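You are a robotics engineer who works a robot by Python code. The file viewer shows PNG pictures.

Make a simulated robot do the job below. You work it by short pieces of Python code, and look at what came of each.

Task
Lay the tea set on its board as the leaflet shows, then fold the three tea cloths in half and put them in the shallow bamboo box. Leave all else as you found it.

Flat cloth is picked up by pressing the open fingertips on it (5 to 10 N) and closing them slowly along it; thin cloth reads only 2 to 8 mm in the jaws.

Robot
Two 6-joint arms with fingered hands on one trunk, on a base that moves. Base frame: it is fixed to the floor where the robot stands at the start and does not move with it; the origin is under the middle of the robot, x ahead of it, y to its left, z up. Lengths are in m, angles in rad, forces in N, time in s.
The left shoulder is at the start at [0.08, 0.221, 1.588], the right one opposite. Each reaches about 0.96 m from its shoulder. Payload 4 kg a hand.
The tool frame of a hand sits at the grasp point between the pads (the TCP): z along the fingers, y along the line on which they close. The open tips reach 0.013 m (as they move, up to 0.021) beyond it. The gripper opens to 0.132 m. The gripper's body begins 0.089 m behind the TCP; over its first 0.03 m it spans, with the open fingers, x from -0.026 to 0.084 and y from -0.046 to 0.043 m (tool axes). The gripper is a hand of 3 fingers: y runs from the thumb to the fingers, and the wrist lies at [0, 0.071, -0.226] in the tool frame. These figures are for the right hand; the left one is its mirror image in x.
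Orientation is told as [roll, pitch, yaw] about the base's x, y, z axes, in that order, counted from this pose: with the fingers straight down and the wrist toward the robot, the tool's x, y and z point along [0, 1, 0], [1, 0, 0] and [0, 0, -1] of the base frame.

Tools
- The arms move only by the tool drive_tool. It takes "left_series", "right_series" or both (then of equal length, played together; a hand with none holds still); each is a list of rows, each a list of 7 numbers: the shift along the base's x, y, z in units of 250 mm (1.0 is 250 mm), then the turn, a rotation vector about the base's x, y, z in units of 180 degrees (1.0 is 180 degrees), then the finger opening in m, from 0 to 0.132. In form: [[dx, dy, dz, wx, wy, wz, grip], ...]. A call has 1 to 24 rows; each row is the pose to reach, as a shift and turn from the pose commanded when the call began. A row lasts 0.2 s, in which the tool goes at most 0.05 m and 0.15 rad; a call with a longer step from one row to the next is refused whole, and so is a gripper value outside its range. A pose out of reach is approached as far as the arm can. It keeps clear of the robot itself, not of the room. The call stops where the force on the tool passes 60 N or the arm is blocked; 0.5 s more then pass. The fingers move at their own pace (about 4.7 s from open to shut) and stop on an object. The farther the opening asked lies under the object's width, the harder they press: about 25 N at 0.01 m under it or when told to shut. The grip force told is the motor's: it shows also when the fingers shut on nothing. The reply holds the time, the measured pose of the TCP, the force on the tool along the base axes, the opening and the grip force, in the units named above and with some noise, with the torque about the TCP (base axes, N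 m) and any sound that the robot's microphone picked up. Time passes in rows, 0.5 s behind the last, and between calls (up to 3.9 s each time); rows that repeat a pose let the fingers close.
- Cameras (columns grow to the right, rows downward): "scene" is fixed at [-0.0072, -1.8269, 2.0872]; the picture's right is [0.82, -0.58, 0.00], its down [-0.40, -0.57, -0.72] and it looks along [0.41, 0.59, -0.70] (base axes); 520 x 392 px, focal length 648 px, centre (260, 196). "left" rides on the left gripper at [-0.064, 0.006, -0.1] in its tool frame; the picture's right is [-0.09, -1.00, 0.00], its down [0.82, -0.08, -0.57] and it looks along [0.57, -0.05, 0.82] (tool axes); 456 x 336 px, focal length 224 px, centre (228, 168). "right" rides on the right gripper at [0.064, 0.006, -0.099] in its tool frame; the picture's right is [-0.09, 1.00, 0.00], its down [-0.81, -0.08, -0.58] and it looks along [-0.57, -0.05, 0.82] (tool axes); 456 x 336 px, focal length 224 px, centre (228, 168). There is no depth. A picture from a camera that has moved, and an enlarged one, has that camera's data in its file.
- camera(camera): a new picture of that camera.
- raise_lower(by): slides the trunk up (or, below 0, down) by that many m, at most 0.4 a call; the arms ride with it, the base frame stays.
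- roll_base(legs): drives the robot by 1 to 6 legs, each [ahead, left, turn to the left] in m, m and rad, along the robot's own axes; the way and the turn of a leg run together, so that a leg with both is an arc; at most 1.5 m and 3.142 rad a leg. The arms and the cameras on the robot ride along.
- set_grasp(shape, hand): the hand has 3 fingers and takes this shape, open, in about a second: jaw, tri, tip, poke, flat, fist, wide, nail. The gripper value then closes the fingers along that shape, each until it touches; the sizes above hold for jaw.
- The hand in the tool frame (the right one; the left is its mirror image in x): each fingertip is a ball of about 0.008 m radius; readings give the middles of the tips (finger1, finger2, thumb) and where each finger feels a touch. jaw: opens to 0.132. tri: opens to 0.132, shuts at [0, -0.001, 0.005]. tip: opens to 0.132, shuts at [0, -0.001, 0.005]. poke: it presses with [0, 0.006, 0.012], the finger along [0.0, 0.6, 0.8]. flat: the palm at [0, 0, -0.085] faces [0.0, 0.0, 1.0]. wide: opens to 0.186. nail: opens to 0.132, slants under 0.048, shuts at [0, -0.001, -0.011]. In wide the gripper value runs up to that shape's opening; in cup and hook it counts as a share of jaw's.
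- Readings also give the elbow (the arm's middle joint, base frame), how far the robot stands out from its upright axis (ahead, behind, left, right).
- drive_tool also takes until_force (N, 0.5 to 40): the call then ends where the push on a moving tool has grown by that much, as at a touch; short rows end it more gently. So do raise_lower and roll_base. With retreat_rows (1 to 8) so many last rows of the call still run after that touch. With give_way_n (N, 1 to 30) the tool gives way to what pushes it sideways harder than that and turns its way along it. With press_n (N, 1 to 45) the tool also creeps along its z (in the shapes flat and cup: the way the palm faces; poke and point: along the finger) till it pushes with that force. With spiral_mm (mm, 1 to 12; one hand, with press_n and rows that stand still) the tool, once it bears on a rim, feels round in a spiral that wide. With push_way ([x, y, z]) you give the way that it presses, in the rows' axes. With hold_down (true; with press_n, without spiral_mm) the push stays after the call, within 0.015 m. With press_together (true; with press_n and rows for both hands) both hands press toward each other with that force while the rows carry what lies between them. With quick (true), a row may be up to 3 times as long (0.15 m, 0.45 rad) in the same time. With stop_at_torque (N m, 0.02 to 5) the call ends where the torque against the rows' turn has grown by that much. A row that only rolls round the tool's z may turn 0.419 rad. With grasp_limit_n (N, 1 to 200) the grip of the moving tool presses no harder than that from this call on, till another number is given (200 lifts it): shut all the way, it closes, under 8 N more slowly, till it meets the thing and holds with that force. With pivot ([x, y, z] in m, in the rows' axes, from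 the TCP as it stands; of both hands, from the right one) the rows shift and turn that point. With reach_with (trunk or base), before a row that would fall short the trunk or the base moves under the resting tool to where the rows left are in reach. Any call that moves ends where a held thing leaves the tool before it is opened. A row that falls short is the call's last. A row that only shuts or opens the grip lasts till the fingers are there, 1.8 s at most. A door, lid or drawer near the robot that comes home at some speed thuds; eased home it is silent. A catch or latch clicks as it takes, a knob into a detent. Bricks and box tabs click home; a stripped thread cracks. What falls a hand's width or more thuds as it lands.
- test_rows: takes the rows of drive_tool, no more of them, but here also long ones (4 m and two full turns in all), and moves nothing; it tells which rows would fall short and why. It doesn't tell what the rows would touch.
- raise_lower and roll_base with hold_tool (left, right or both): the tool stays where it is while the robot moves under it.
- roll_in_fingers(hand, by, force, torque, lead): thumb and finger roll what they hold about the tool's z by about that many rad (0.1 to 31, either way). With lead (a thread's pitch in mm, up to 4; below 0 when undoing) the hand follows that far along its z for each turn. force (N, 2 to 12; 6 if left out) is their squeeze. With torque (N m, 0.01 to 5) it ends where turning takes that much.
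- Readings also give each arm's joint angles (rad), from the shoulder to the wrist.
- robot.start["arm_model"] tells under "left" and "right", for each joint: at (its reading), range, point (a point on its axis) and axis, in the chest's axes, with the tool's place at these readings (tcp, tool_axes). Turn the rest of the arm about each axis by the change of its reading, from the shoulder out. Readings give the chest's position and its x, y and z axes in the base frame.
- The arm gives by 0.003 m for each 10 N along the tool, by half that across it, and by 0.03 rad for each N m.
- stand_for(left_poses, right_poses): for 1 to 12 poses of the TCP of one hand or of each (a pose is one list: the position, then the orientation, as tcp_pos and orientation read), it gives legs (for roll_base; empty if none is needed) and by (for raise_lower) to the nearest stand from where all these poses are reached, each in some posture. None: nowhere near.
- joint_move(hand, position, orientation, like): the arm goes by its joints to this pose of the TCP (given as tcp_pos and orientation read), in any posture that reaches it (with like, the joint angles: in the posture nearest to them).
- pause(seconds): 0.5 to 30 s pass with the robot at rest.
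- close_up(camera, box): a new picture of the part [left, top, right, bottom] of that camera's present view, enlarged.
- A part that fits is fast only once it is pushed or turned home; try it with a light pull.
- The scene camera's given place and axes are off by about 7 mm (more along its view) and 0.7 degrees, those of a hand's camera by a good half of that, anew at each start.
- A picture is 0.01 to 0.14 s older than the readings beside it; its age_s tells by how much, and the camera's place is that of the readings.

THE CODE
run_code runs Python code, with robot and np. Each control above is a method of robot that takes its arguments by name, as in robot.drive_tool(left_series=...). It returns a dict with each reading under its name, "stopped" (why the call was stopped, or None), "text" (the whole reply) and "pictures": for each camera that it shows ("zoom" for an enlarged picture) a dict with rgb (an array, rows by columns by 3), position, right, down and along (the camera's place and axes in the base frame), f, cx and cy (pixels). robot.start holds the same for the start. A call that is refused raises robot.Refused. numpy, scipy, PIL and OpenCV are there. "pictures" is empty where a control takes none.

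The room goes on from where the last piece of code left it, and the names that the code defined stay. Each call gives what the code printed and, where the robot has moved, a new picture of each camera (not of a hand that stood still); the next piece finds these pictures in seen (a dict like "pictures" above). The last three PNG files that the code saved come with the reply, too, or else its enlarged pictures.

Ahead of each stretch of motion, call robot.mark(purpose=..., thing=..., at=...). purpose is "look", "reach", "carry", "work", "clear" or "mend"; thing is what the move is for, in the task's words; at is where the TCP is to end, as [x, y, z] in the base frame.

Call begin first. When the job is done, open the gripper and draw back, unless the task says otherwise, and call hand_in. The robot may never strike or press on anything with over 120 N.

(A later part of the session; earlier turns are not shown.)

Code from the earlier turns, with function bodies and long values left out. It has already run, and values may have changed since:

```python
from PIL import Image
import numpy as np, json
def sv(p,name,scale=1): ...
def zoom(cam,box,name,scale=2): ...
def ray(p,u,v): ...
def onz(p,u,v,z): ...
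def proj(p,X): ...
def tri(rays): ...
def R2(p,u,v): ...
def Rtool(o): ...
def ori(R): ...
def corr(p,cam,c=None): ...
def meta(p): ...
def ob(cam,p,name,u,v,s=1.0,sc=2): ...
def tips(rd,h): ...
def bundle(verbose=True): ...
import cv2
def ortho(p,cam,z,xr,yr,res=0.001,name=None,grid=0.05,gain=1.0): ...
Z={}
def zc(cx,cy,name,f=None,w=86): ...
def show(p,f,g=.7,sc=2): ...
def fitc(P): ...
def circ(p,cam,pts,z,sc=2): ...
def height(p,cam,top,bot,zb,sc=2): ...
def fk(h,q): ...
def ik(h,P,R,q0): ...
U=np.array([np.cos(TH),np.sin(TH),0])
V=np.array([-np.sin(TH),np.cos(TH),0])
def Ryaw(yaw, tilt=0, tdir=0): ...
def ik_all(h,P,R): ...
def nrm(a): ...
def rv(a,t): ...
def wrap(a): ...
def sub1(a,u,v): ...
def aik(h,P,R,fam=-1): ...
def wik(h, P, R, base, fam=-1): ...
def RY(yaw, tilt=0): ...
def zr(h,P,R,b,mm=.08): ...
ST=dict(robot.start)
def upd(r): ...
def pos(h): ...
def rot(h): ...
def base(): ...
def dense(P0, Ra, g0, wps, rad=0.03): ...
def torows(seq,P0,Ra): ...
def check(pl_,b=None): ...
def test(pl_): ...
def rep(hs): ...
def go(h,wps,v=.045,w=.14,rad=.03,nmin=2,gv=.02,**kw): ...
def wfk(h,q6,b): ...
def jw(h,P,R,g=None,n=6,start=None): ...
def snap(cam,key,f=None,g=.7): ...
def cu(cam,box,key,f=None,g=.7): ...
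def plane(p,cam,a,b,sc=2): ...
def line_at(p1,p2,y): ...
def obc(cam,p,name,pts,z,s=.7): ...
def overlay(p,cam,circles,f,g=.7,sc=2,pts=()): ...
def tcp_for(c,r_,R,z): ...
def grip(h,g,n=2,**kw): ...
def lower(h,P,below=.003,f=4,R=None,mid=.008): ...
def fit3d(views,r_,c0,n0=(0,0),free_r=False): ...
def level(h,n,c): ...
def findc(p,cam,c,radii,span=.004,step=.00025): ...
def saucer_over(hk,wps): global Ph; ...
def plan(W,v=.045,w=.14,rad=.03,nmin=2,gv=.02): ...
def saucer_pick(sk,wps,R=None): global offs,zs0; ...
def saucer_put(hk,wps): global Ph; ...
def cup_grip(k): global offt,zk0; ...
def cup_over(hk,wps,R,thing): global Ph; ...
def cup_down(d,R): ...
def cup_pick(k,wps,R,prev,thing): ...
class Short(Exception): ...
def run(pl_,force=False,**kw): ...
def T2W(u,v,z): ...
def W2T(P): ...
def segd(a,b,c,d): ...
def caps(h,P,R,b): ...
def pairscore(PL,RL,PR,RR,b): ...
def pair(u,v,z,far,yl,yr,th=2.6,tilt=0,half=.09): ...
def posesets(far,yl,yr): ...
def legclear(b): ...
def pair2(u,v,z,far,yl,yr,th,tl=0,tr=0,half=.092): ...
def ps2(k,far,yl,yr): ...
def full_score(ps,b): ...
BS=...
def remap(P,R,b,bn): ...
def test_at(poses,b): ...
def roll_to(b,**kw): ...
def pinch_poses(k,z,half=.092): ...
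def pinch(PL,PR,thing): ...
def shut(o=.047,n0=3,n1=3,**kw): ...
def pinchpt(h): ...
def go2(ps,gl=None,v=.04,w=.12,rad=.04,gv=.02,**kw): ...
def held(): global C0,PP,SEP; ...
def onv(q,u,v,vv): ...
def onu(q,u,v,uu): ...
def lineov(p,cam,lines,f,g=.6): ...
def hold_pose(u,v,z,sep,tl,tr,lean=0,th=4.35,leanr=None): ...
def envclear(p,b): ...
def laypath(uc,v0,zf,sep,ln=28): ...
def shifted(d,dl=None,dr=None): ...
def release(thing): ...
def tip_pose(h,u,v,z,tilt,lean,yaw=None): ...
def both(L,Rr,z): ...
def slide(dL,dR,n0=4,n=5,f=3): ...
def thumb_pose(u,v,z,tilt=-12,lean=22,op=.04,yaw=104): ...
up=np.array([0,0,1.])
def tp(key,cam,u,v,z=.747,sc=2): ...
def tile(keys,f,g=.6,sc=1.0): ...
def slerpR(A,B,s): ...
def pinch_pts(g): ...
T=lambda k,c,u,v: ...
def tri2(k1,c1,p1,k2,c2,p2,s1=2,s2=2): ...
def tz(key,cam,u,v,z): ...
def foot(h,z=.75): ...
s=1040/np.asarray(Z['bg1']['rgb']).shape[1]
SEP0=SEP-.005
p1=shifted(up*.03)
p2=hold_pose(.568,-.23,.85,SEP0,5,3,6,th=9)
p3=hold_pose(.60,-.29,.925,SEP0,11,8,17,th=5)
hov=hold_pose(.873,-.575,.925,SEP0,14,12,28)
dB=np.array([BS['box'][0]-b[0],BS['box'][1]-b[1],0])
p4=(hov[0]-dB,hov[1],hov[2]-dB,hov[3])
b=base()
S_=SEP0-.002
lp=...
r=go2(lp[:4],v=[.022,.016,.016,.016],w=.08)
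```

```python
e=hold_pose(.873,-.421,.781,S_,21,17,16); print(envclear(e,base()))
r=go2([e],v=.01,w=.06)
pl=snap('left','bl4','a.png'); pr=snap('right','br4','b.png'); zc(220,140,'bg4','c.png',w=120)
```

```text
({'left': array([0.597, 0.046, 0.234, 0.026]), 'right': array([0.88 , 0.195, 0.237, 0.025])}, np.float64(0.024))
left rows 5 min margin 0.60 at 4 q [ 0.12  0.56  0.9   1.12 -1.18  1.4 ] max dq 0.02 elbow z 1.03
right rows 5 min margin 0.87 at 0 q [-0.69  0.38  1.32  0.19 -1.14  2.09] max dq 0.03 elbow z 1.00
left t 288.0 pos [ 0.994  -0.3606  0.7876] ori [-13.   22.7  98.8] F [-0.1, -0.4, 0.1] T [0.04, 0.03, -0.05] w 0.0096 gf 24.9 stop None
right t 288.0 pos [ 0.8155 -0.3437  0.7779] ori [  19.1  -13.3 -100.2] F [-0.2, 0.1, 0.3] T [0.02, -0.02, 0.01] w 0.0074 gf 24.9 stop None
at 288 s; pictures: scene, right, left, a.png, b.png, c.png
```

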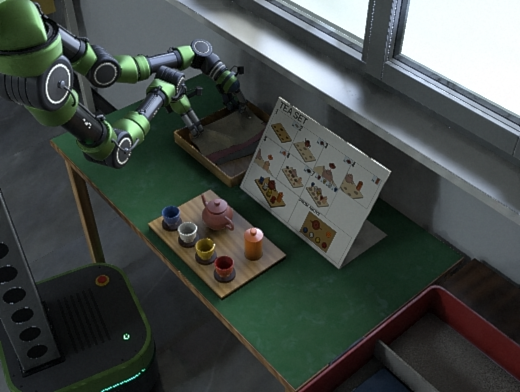

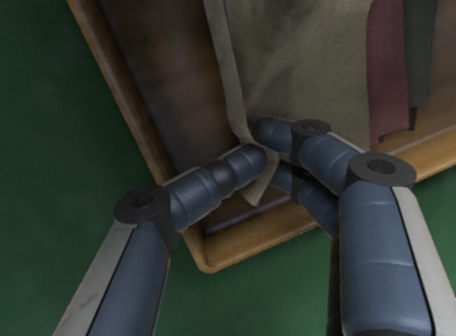

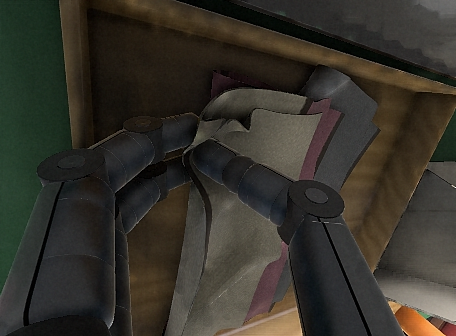

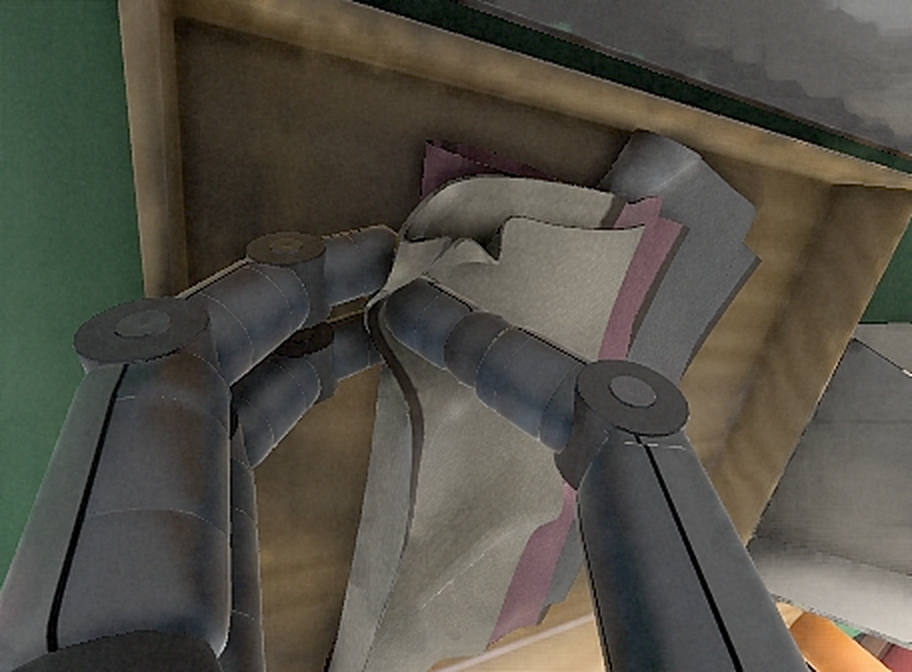

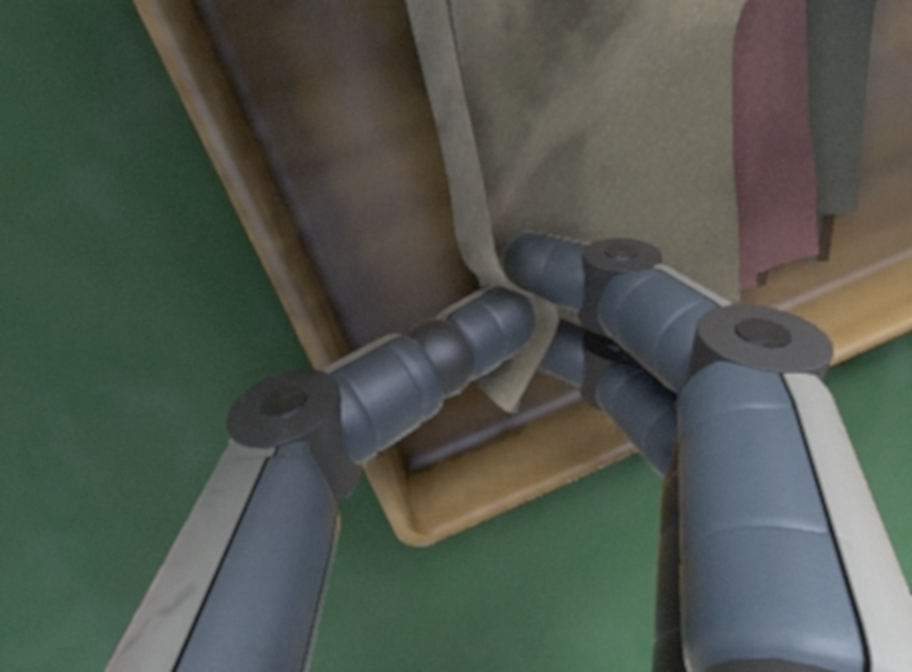

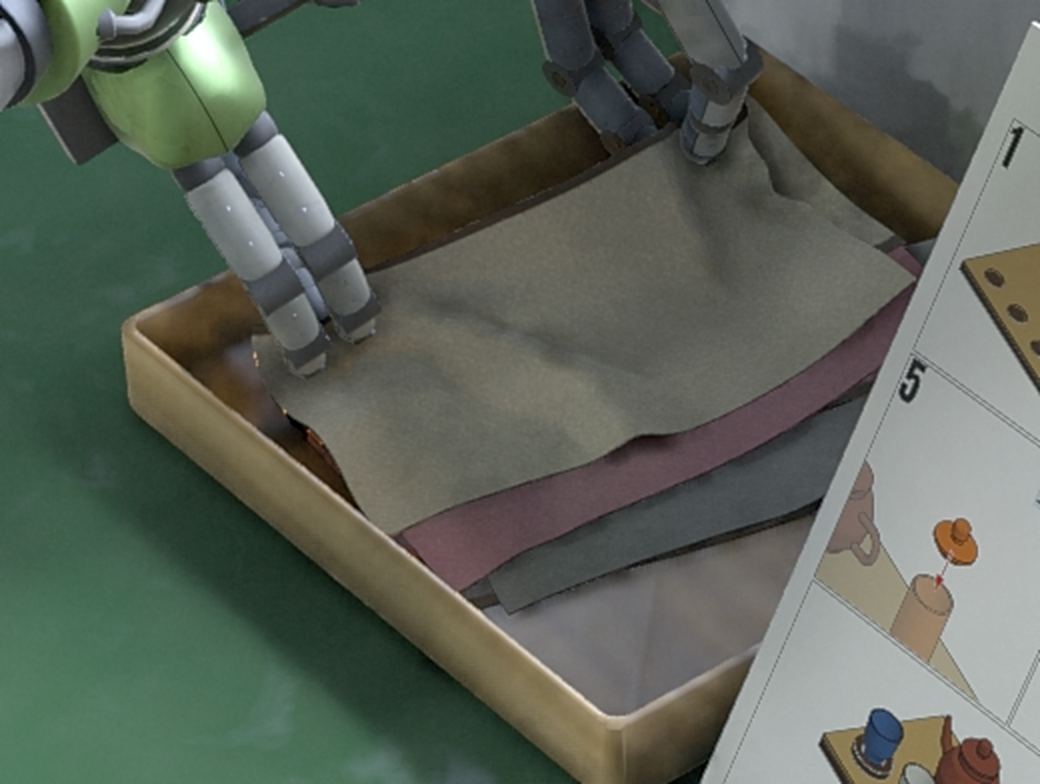

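```python
def sh2(dl,dr,Rl=None,Rr_=None): return (pos('left')+dl,rot('left') if Rl is None else Rl,pos('right')+dr,rot('right') if Rr_ is None else Rr_)
q1=sh2(V*.004+up*.004,-V*.008+up*.006); q2=sh2(V*.014+up*.03,-V*.002+up*.035)
q3=sh2(V*.025-U*.05+up*.10,V*.0-U*.06+up*.105)
def tipsat(P,R,op): return np.array([W2T(P+R@t) for t in ([.012,op/2+.008,.005],[-.012,op/2+.008,.005],[0,-op/2-.009,.004])]).round(3)
for w,ol,or_ in ((q1,.035,.028),(q2,.052,.04),(q3,.06,.06)): print(envclear(w,base()),tipsat(w[0],w[1],ol)[:2].tolist(),tipsat(w[2],w[3],or_)[2])
robot.mark(purpose='clear',thing='beige tea cloth',at=list(q3[0]))
p=plan({'left':[(q1[0],q1[1],.035),(q2[0],q2[1],.052),(q3[0],q3[1],.07)],'right':[(q1[2],q1[3],.028),(q2[2],q2[3],.04),(q3[2],q3[3],.07)]},[.01,.012,.035],.12,.012,2,.0055); check(p); r=run(p)
pl=snap('left','bl5','a.png'); pr=snap('right','br5','b.png'); zc(220,140,'bg5','c.png',w=120)
```

```text
({'left': array([0.612, 0.045, 0.237, 0.028]), 'right': array([0.855, 0.193, 0.229, 0.028])}, np.float64(0.034)) [[0.952, -0.411, 0.775], [0.975, -0.407, 0.78]] [ 0.794 -0.392  0.775]
({'left': array([0.723, 0.025, 0.24 , 0.053]), 'right': array([0.78 , 0.187, 0.238, 0.058])}, np.float64(0.033)) [[0.951, -0.393, 0.797], [0.974, -0.39, 0.802]] [ 0.795 -0.38   0.803]
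({'left': array([0.605, 0.054, 0.231, 0.123]), 'right': array([0.532, 0.245, 0.27 , 0.127])}, np.float64(0.024)) [[0.901, -0.379, 0.866], [0.924, -0.375, 0.871]] [ 0.738 -0.369  0.87 ]
left rows 17 min margin 0.59 at 0 q [ 0.12  0.56  0.89  1.12 -1.18  1.4 ] max dq 0.09 elbow z 1.00
right rows 17 min margin 0.53 at 16 q [-0.78  0.33  1.67  0.14 -1.48  2.24] max dq 0.07 elbow z 1.00
left t 292.0 pos [ 0.9422 -0.3397  0.8874] ori [-13.   22.6  98.8] F [0.6, 0.3, -0.8] T [-0.13, 0.09, -0.09] w 0.0688 gf 0.1 stop None
right t 292.0 pos [ 0.7558 -0.3496  0.8828] ori [  19.1  -13.3 -100.2] F [-0.4, 0.1, -0.2] T [0.02, -0.05, 0.01] w 0.0688 gf 0.0 stop None
at 292 s; pictures: scene, right, left, a.png, b.png, c.png
```

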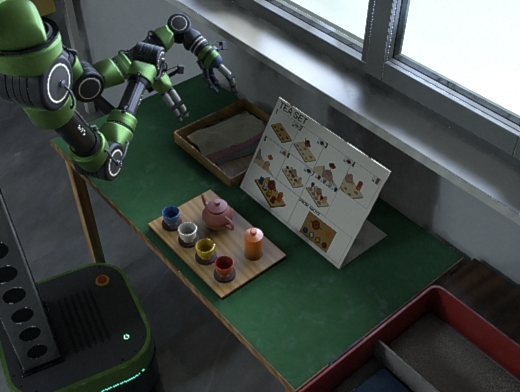

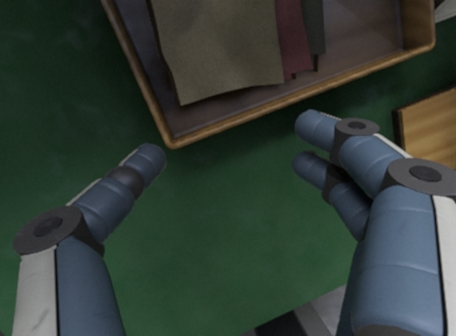

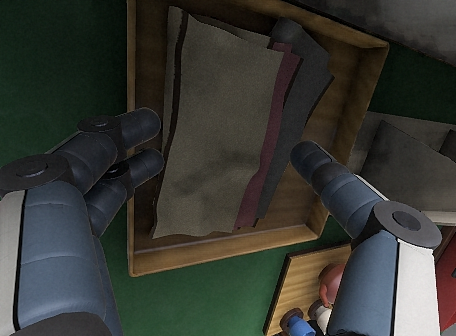

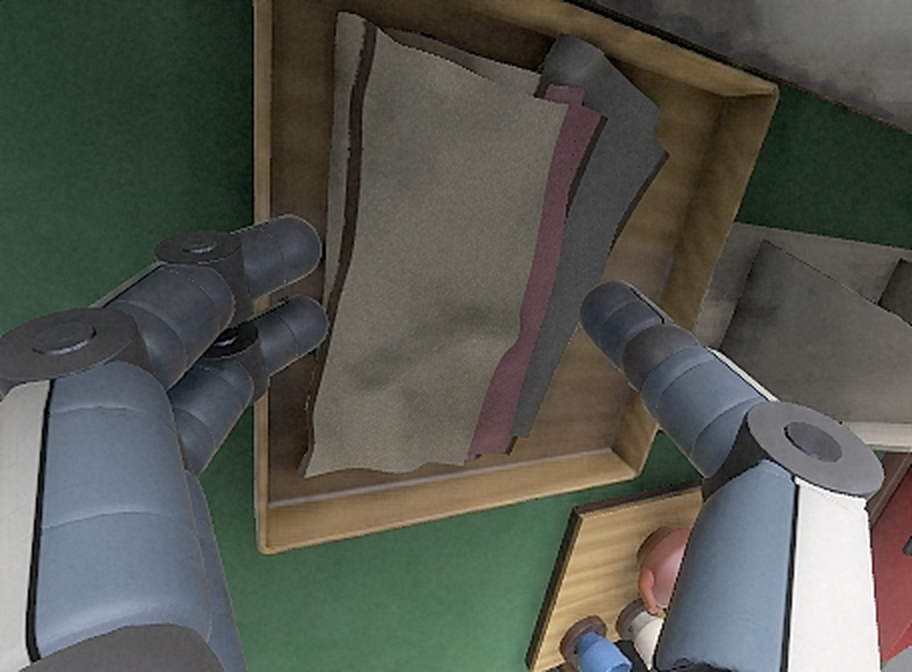

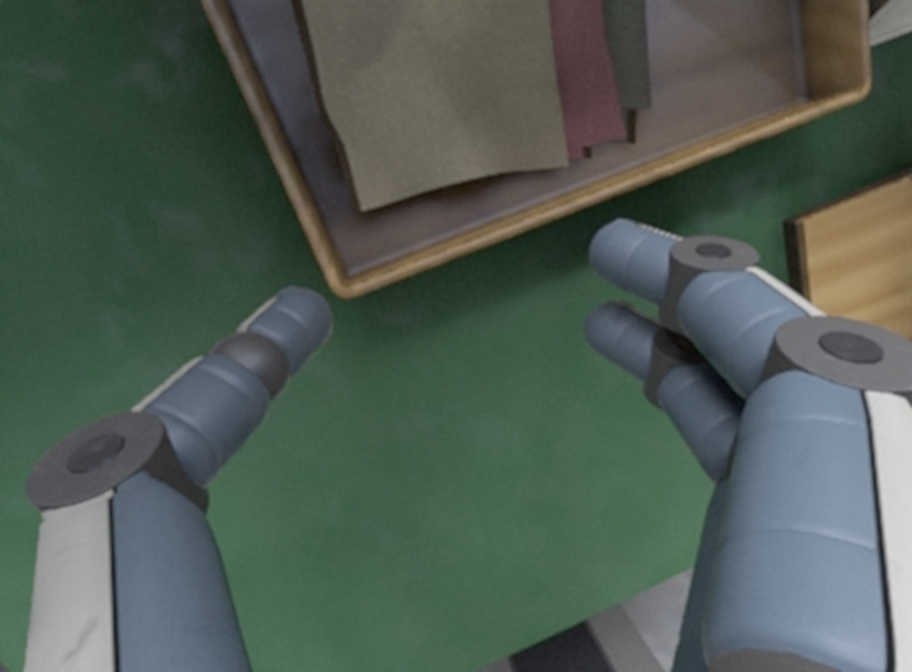

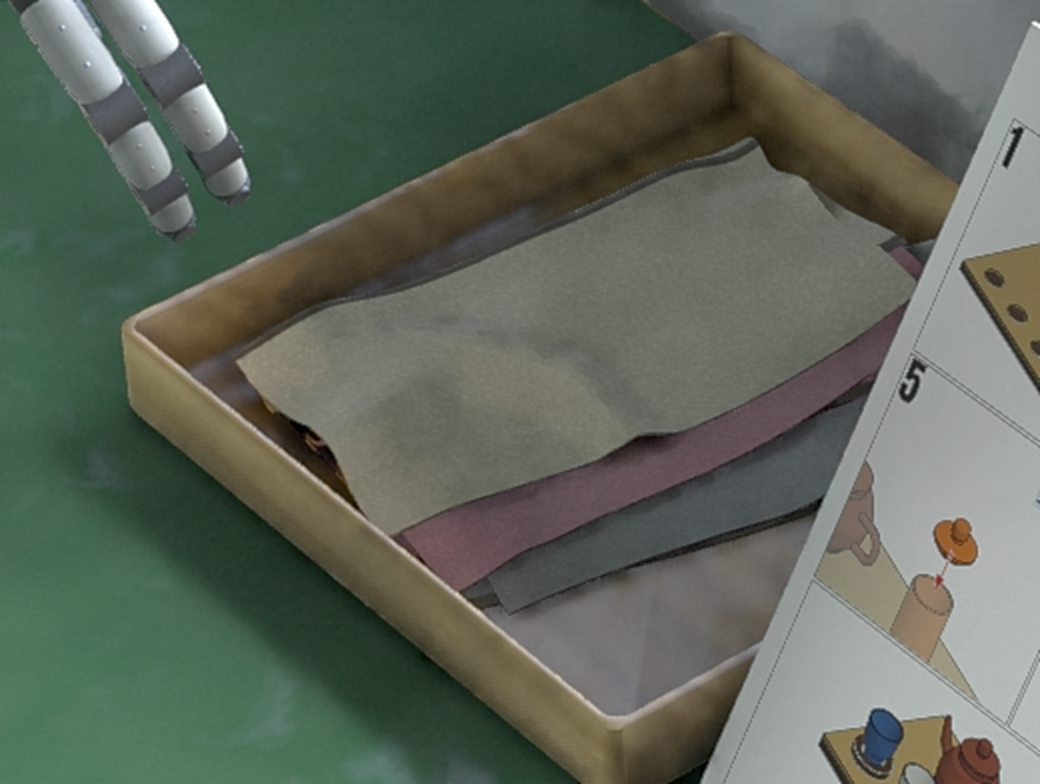

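```python
s=1040/np.asarray(Z['bg5']['rgb']).shape[1]
print('beige far top',tp('bl5','left',567,106,.758),'bot',tp('bl5','left',548,75,.757))
print('beige near top',tri2('bl5','left',(466,463),'br5','right',(568,166)))
print('fold near',tri2('bl5','left',(305,476),'br5','right',(363,210)),tri2('br5','right',(363,210),'bg5','scene',(237,362),2,s))
print('stripe far',tri2('bl5','left',(375,27),'bg5','scene',(753,142),2,s))
print('hump edge',tri2('bl5','left',(519,335),'bg5','scene',(640,436),2,s))
print('pink far',tp('bl5','left',584,87,.752),tp('bl5','left',607,118,.750),'near',tp('br5','right',626,139,.751),tp('br5','right',590,156,.749))
print('grey far',tp('bl5','left',660,107,.748),tp('bl5','left',669,154,.747),'near',tp('br5','right',651,106,.748),tp('br5','right',635,142,.747))
cu('right',[160,40,330,130],'br5a','a.png',g=.5)
cu('left',[140,130,290,255],'bl5a','b.png',g=.5)
zc(202,151,'bg5a','c.png',w=50)
```

```text
beige far top [ 0.9899 -0.525   0.758 ] bot [ 1.0019 -0.5093  0.757 ]
beige near top (array([ 0.7453, -0.5095,  0.7488]), np.float64(0.0023))
fold near (array([ 0.7608, -0.3942,  0.7565]), np.float64(0.0001)) (array([ 0.7604, -0.3941,  0.7608]), np.float64(0.0007))
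stripe far (array([ 0.9981, -0.4135,  0.7623]), np.float64(0.0034))
hump edge (array([ 0.8516, -0.5251,  0.7586]), np.float64(0.003))
pink far [ 1.0023 -0.538   0.752 ] [ 0.9905 -0.5614  0.75  ] near [ 0.7478 -0.5436  0.751 ] [ 0.746  -0.5219  0.749 ]
grey far [ 1.0044 -0.6029  0.748 ] [ 0.9794 -0.6238  0.747 ] near [ 0.7595 -0.5639  0.748 ] [ 0.7443 -0.551   0.747 ]
at 292 s; pictures: a.png, b.png, c.png
```

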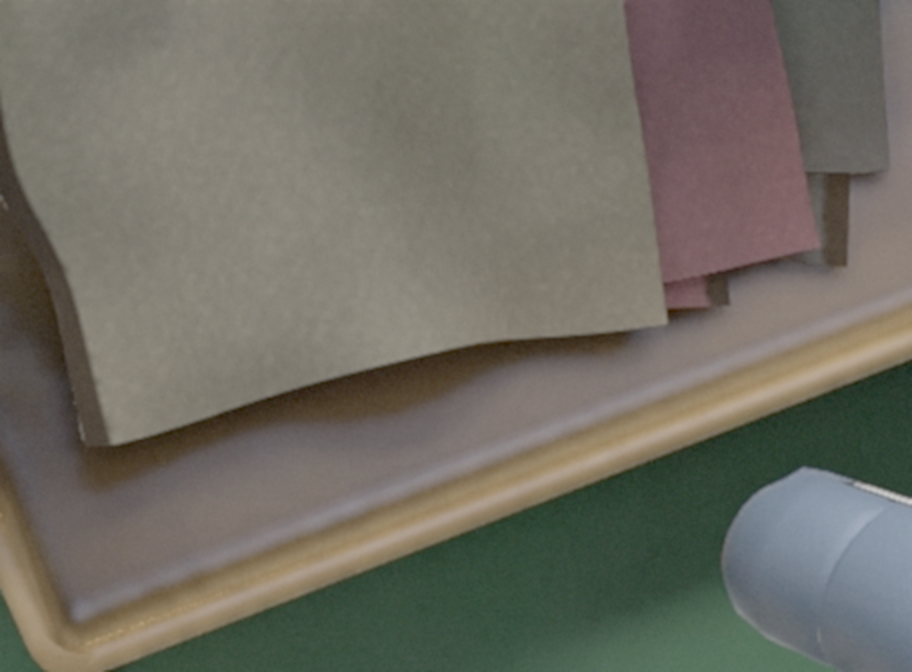

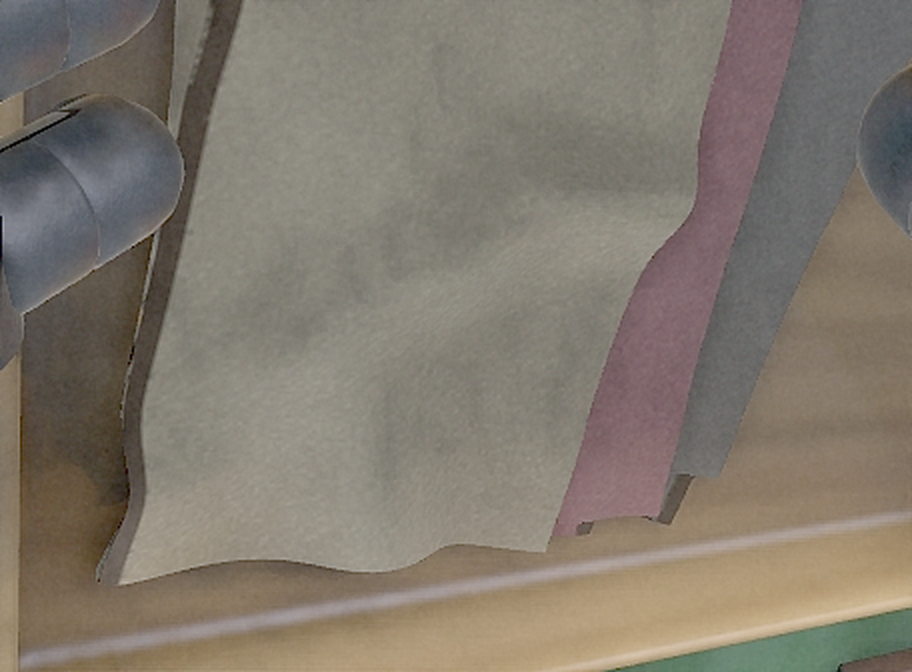

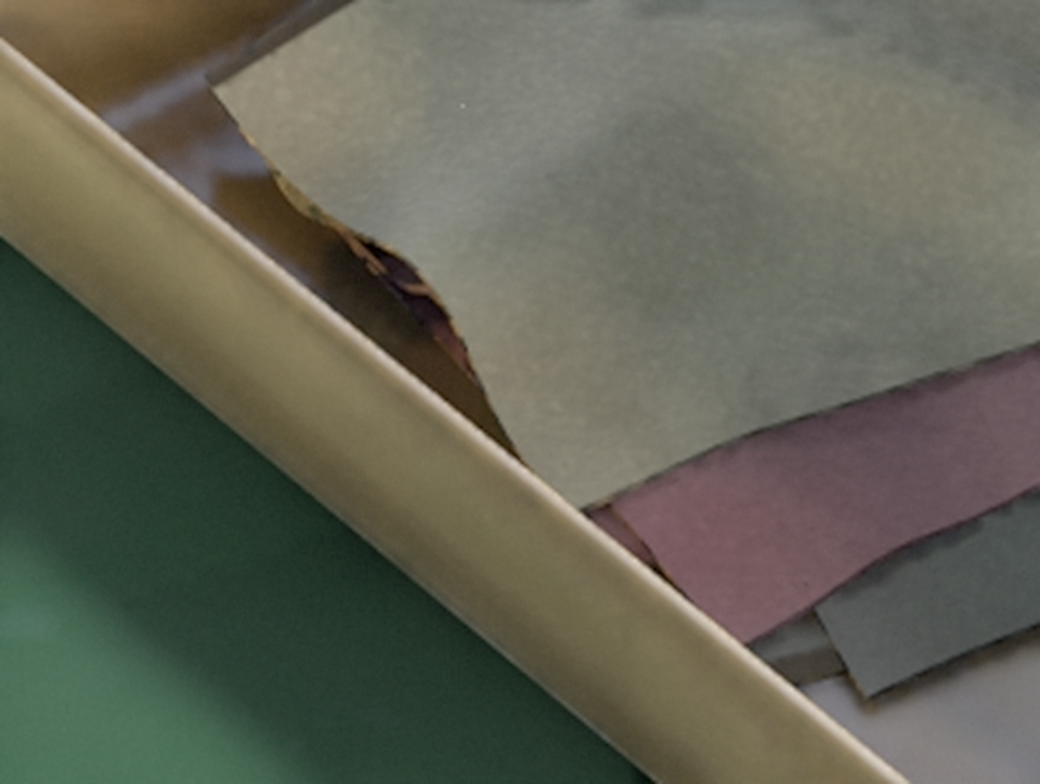

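```python
def crop(p,box,g=.5,W=700):
    im=np.asarray(p['rgb']); s=1040/im.shape[1]; x0,y0,x1,y1=[int(v/s) for v in box]
    c=np.clip(255*(im[y0:y1,x0:x1]/255.)**g,0,255).astype('uint8'); return cv2.resize(c,(W,int(W*(y1-y0)/(x1-x0))),interpolation=cv2.INTER_CUBIC)
Image.fromarray(np.hstack([crop(Z['bg3'],(270,320,520,600),W=560),crop(Z['bg4'],(230,320,480,600),W=560)])).save('a.png')
Image.fromarray(crop(Z['bg2'],(400,250,760,560),W=900)).save('b.png')
zc(222,143,'bg5b','c.png',w=60)
```

```text
at 292 s; pictures: a.png, b.png, c.png
```

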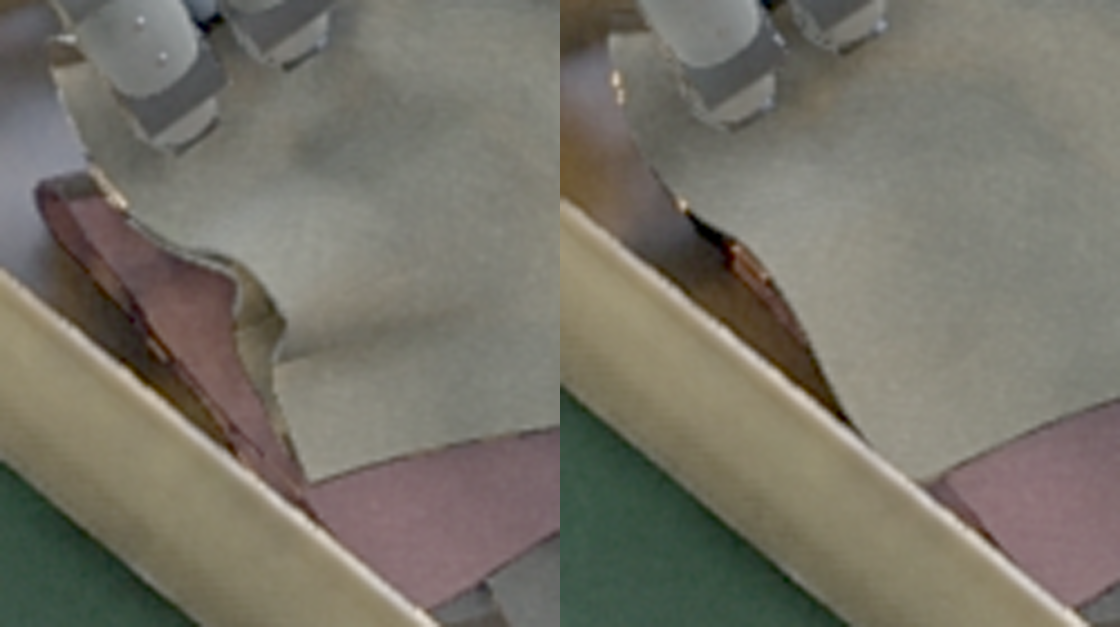

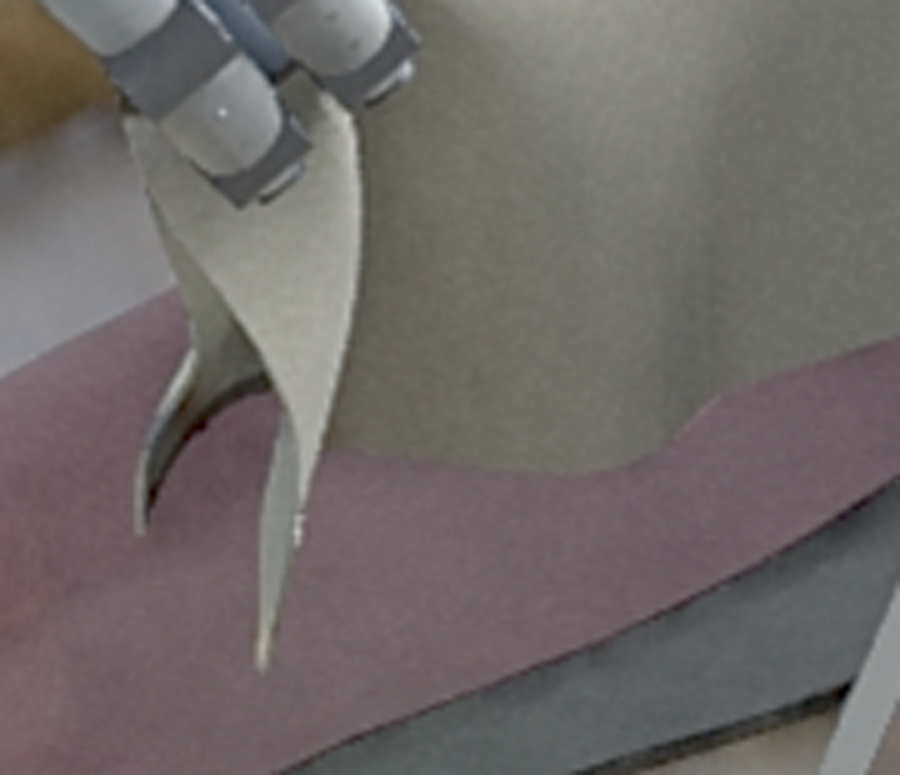

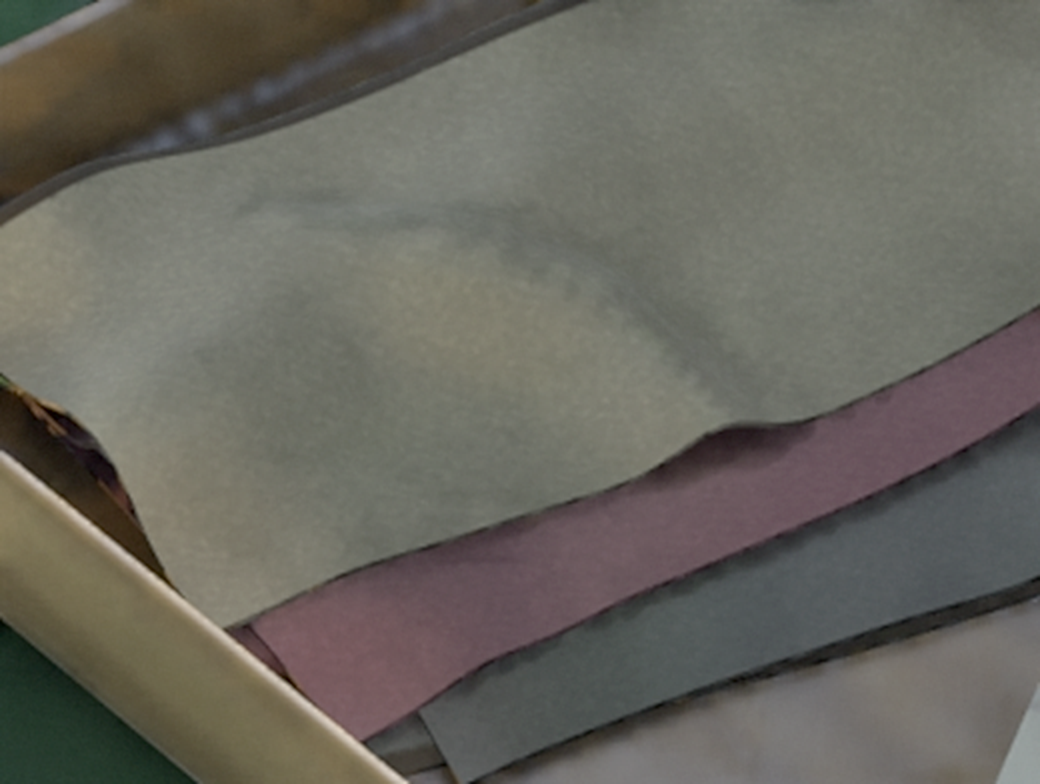

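```python
b=base()
e=sh2(V*.08-U*.12+up*.08,-V*.01-U*.08+up*.08)
print(envclear(e,b))
robot.mark(purpose='clear',thing='tea cloths in the bamboo box',at=list(e[0]))
r=go2([e],[.12],v=.03,gv=.008)
zc(222,143,'f1','a.png',w=125); zc(220,243,'f2','b.png',w=150); zc(320,180,'f3','c.png',w=230)
```

```text
({'left': array([0.295, 0.19 , 0.332, 0.22 ]), 'right': array([0.243, 0.336, 0.328, 0.221])}, np.float64(0.075))
left rows 8 min margin 0.30 at 7 q [ 0.34  0.16  2.04  1.1  -1.71  1.97] max dq 0.10 elbow z 0.97
right rows 8 min margin 0.24 at 7 q [-0.85  0.26  2.05  0.11 -1.76  2.34] max dq 0.06 elbow z 0.99
left t 294.1 pos [ 0.8168 -0.2688  0.968 ] ori [-13.1  22.7  98.8] F [0.6, -0.5, -0.8] T [-0.01, 0.07, -0.07] w 0.1203 gf 0.1 stop None
right t 294.1 pos [ 0.6764 -0.3651  0.9632] ori [  19.2  -13.3 -100.2] F [0.0, 0.2, 0.2] T [0.01, 0.03, 0.01] w 0.1215 gf 0.2 stop None
at 294 s; pictures: scene, right, left, a.png, b.png, c.png
```

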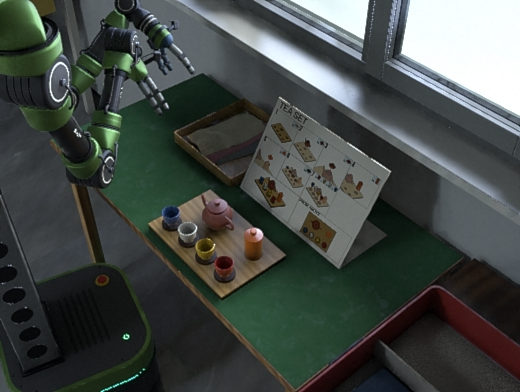

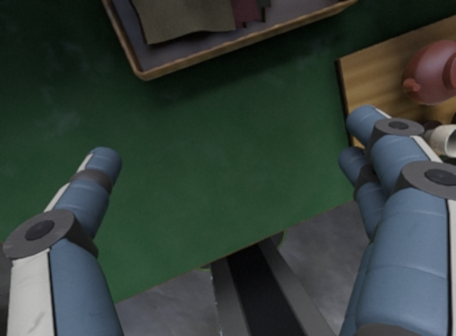

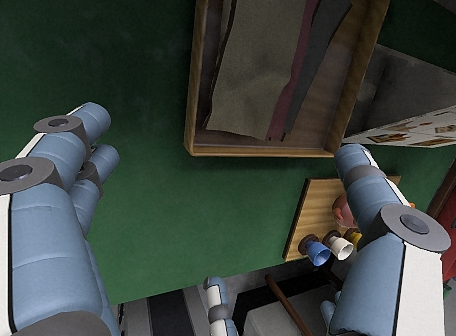

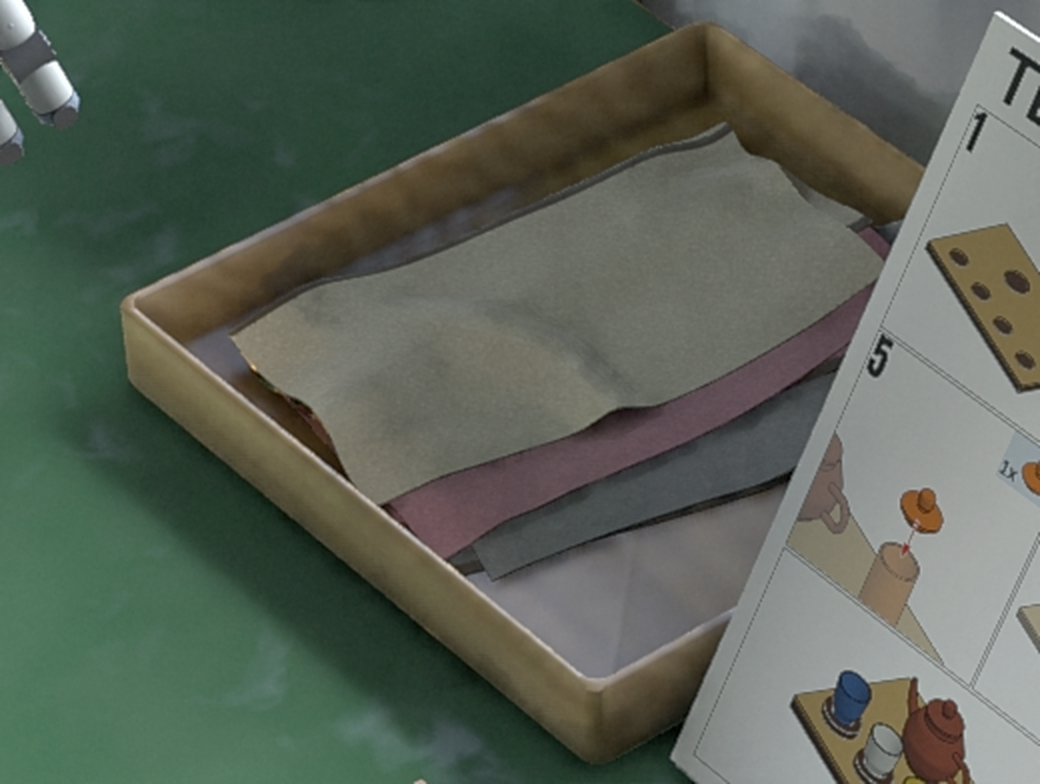

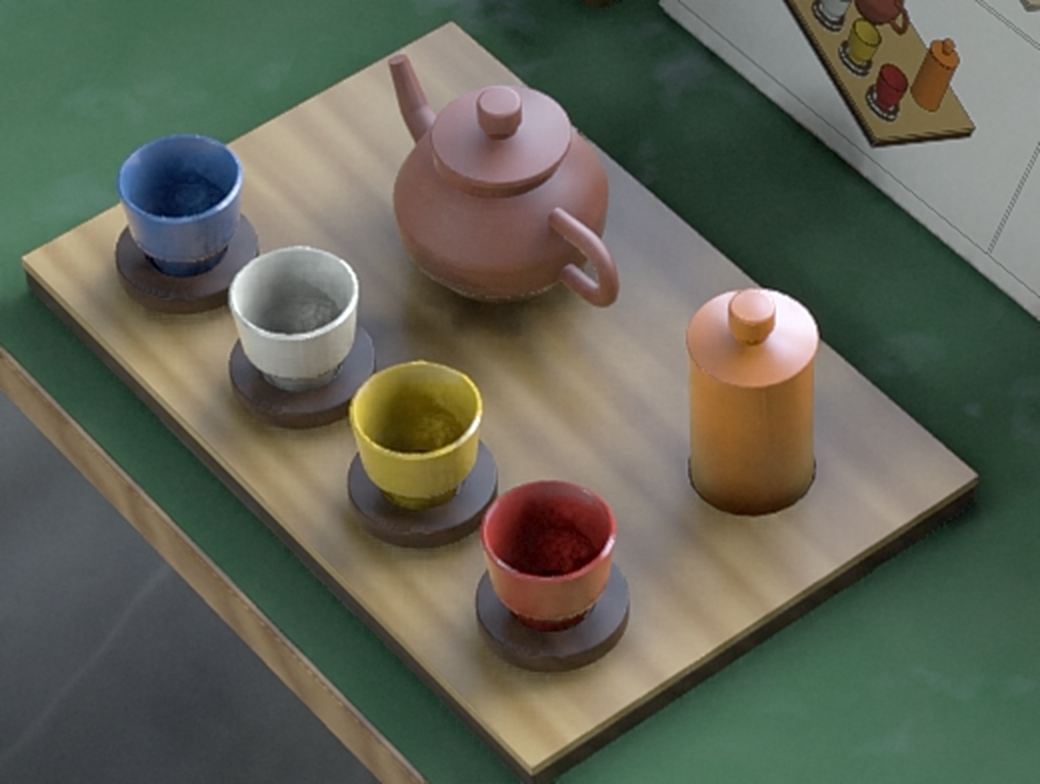

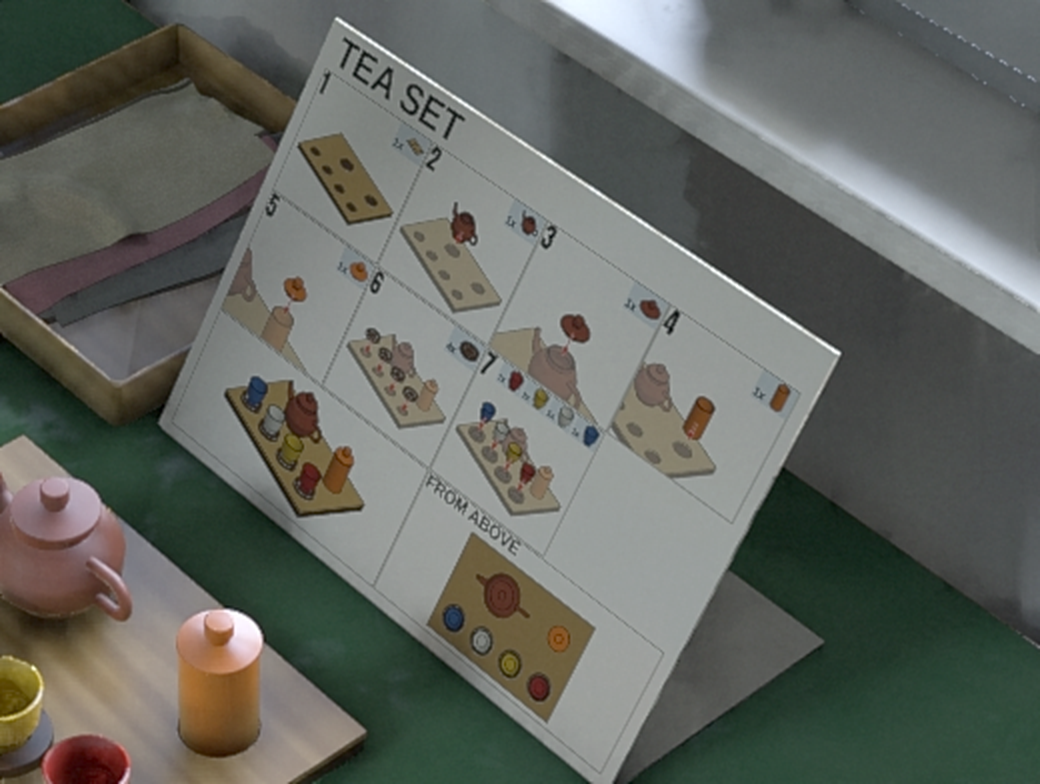

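```python
a=np.asarray(robot.start['pictures']['scene']['rgb']).astype('uint8'); c=np.asarray(snap('scene','end')['rgb']).astype('uint8')
d=np.clip(np.abs(a.astype(int)-c.astype(int))*3,0,255).astype('uint8')
Image.fromarray(np.vstack([np.hstack([a,c]),np.hstack([d,cv2.addWeighted(a,.5,c,.5,0)])])).save('a.png')
```

```text
at 294 s; pictures: a.png
```

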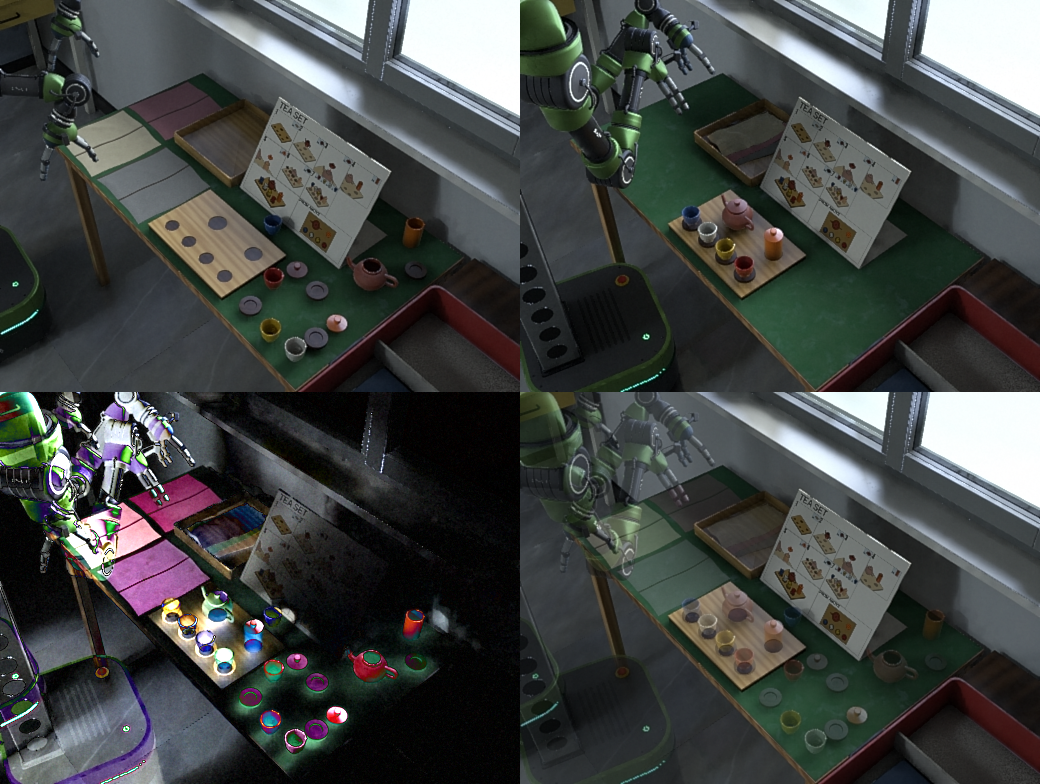

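Request:
hand_in()

```text
Handed in.
```

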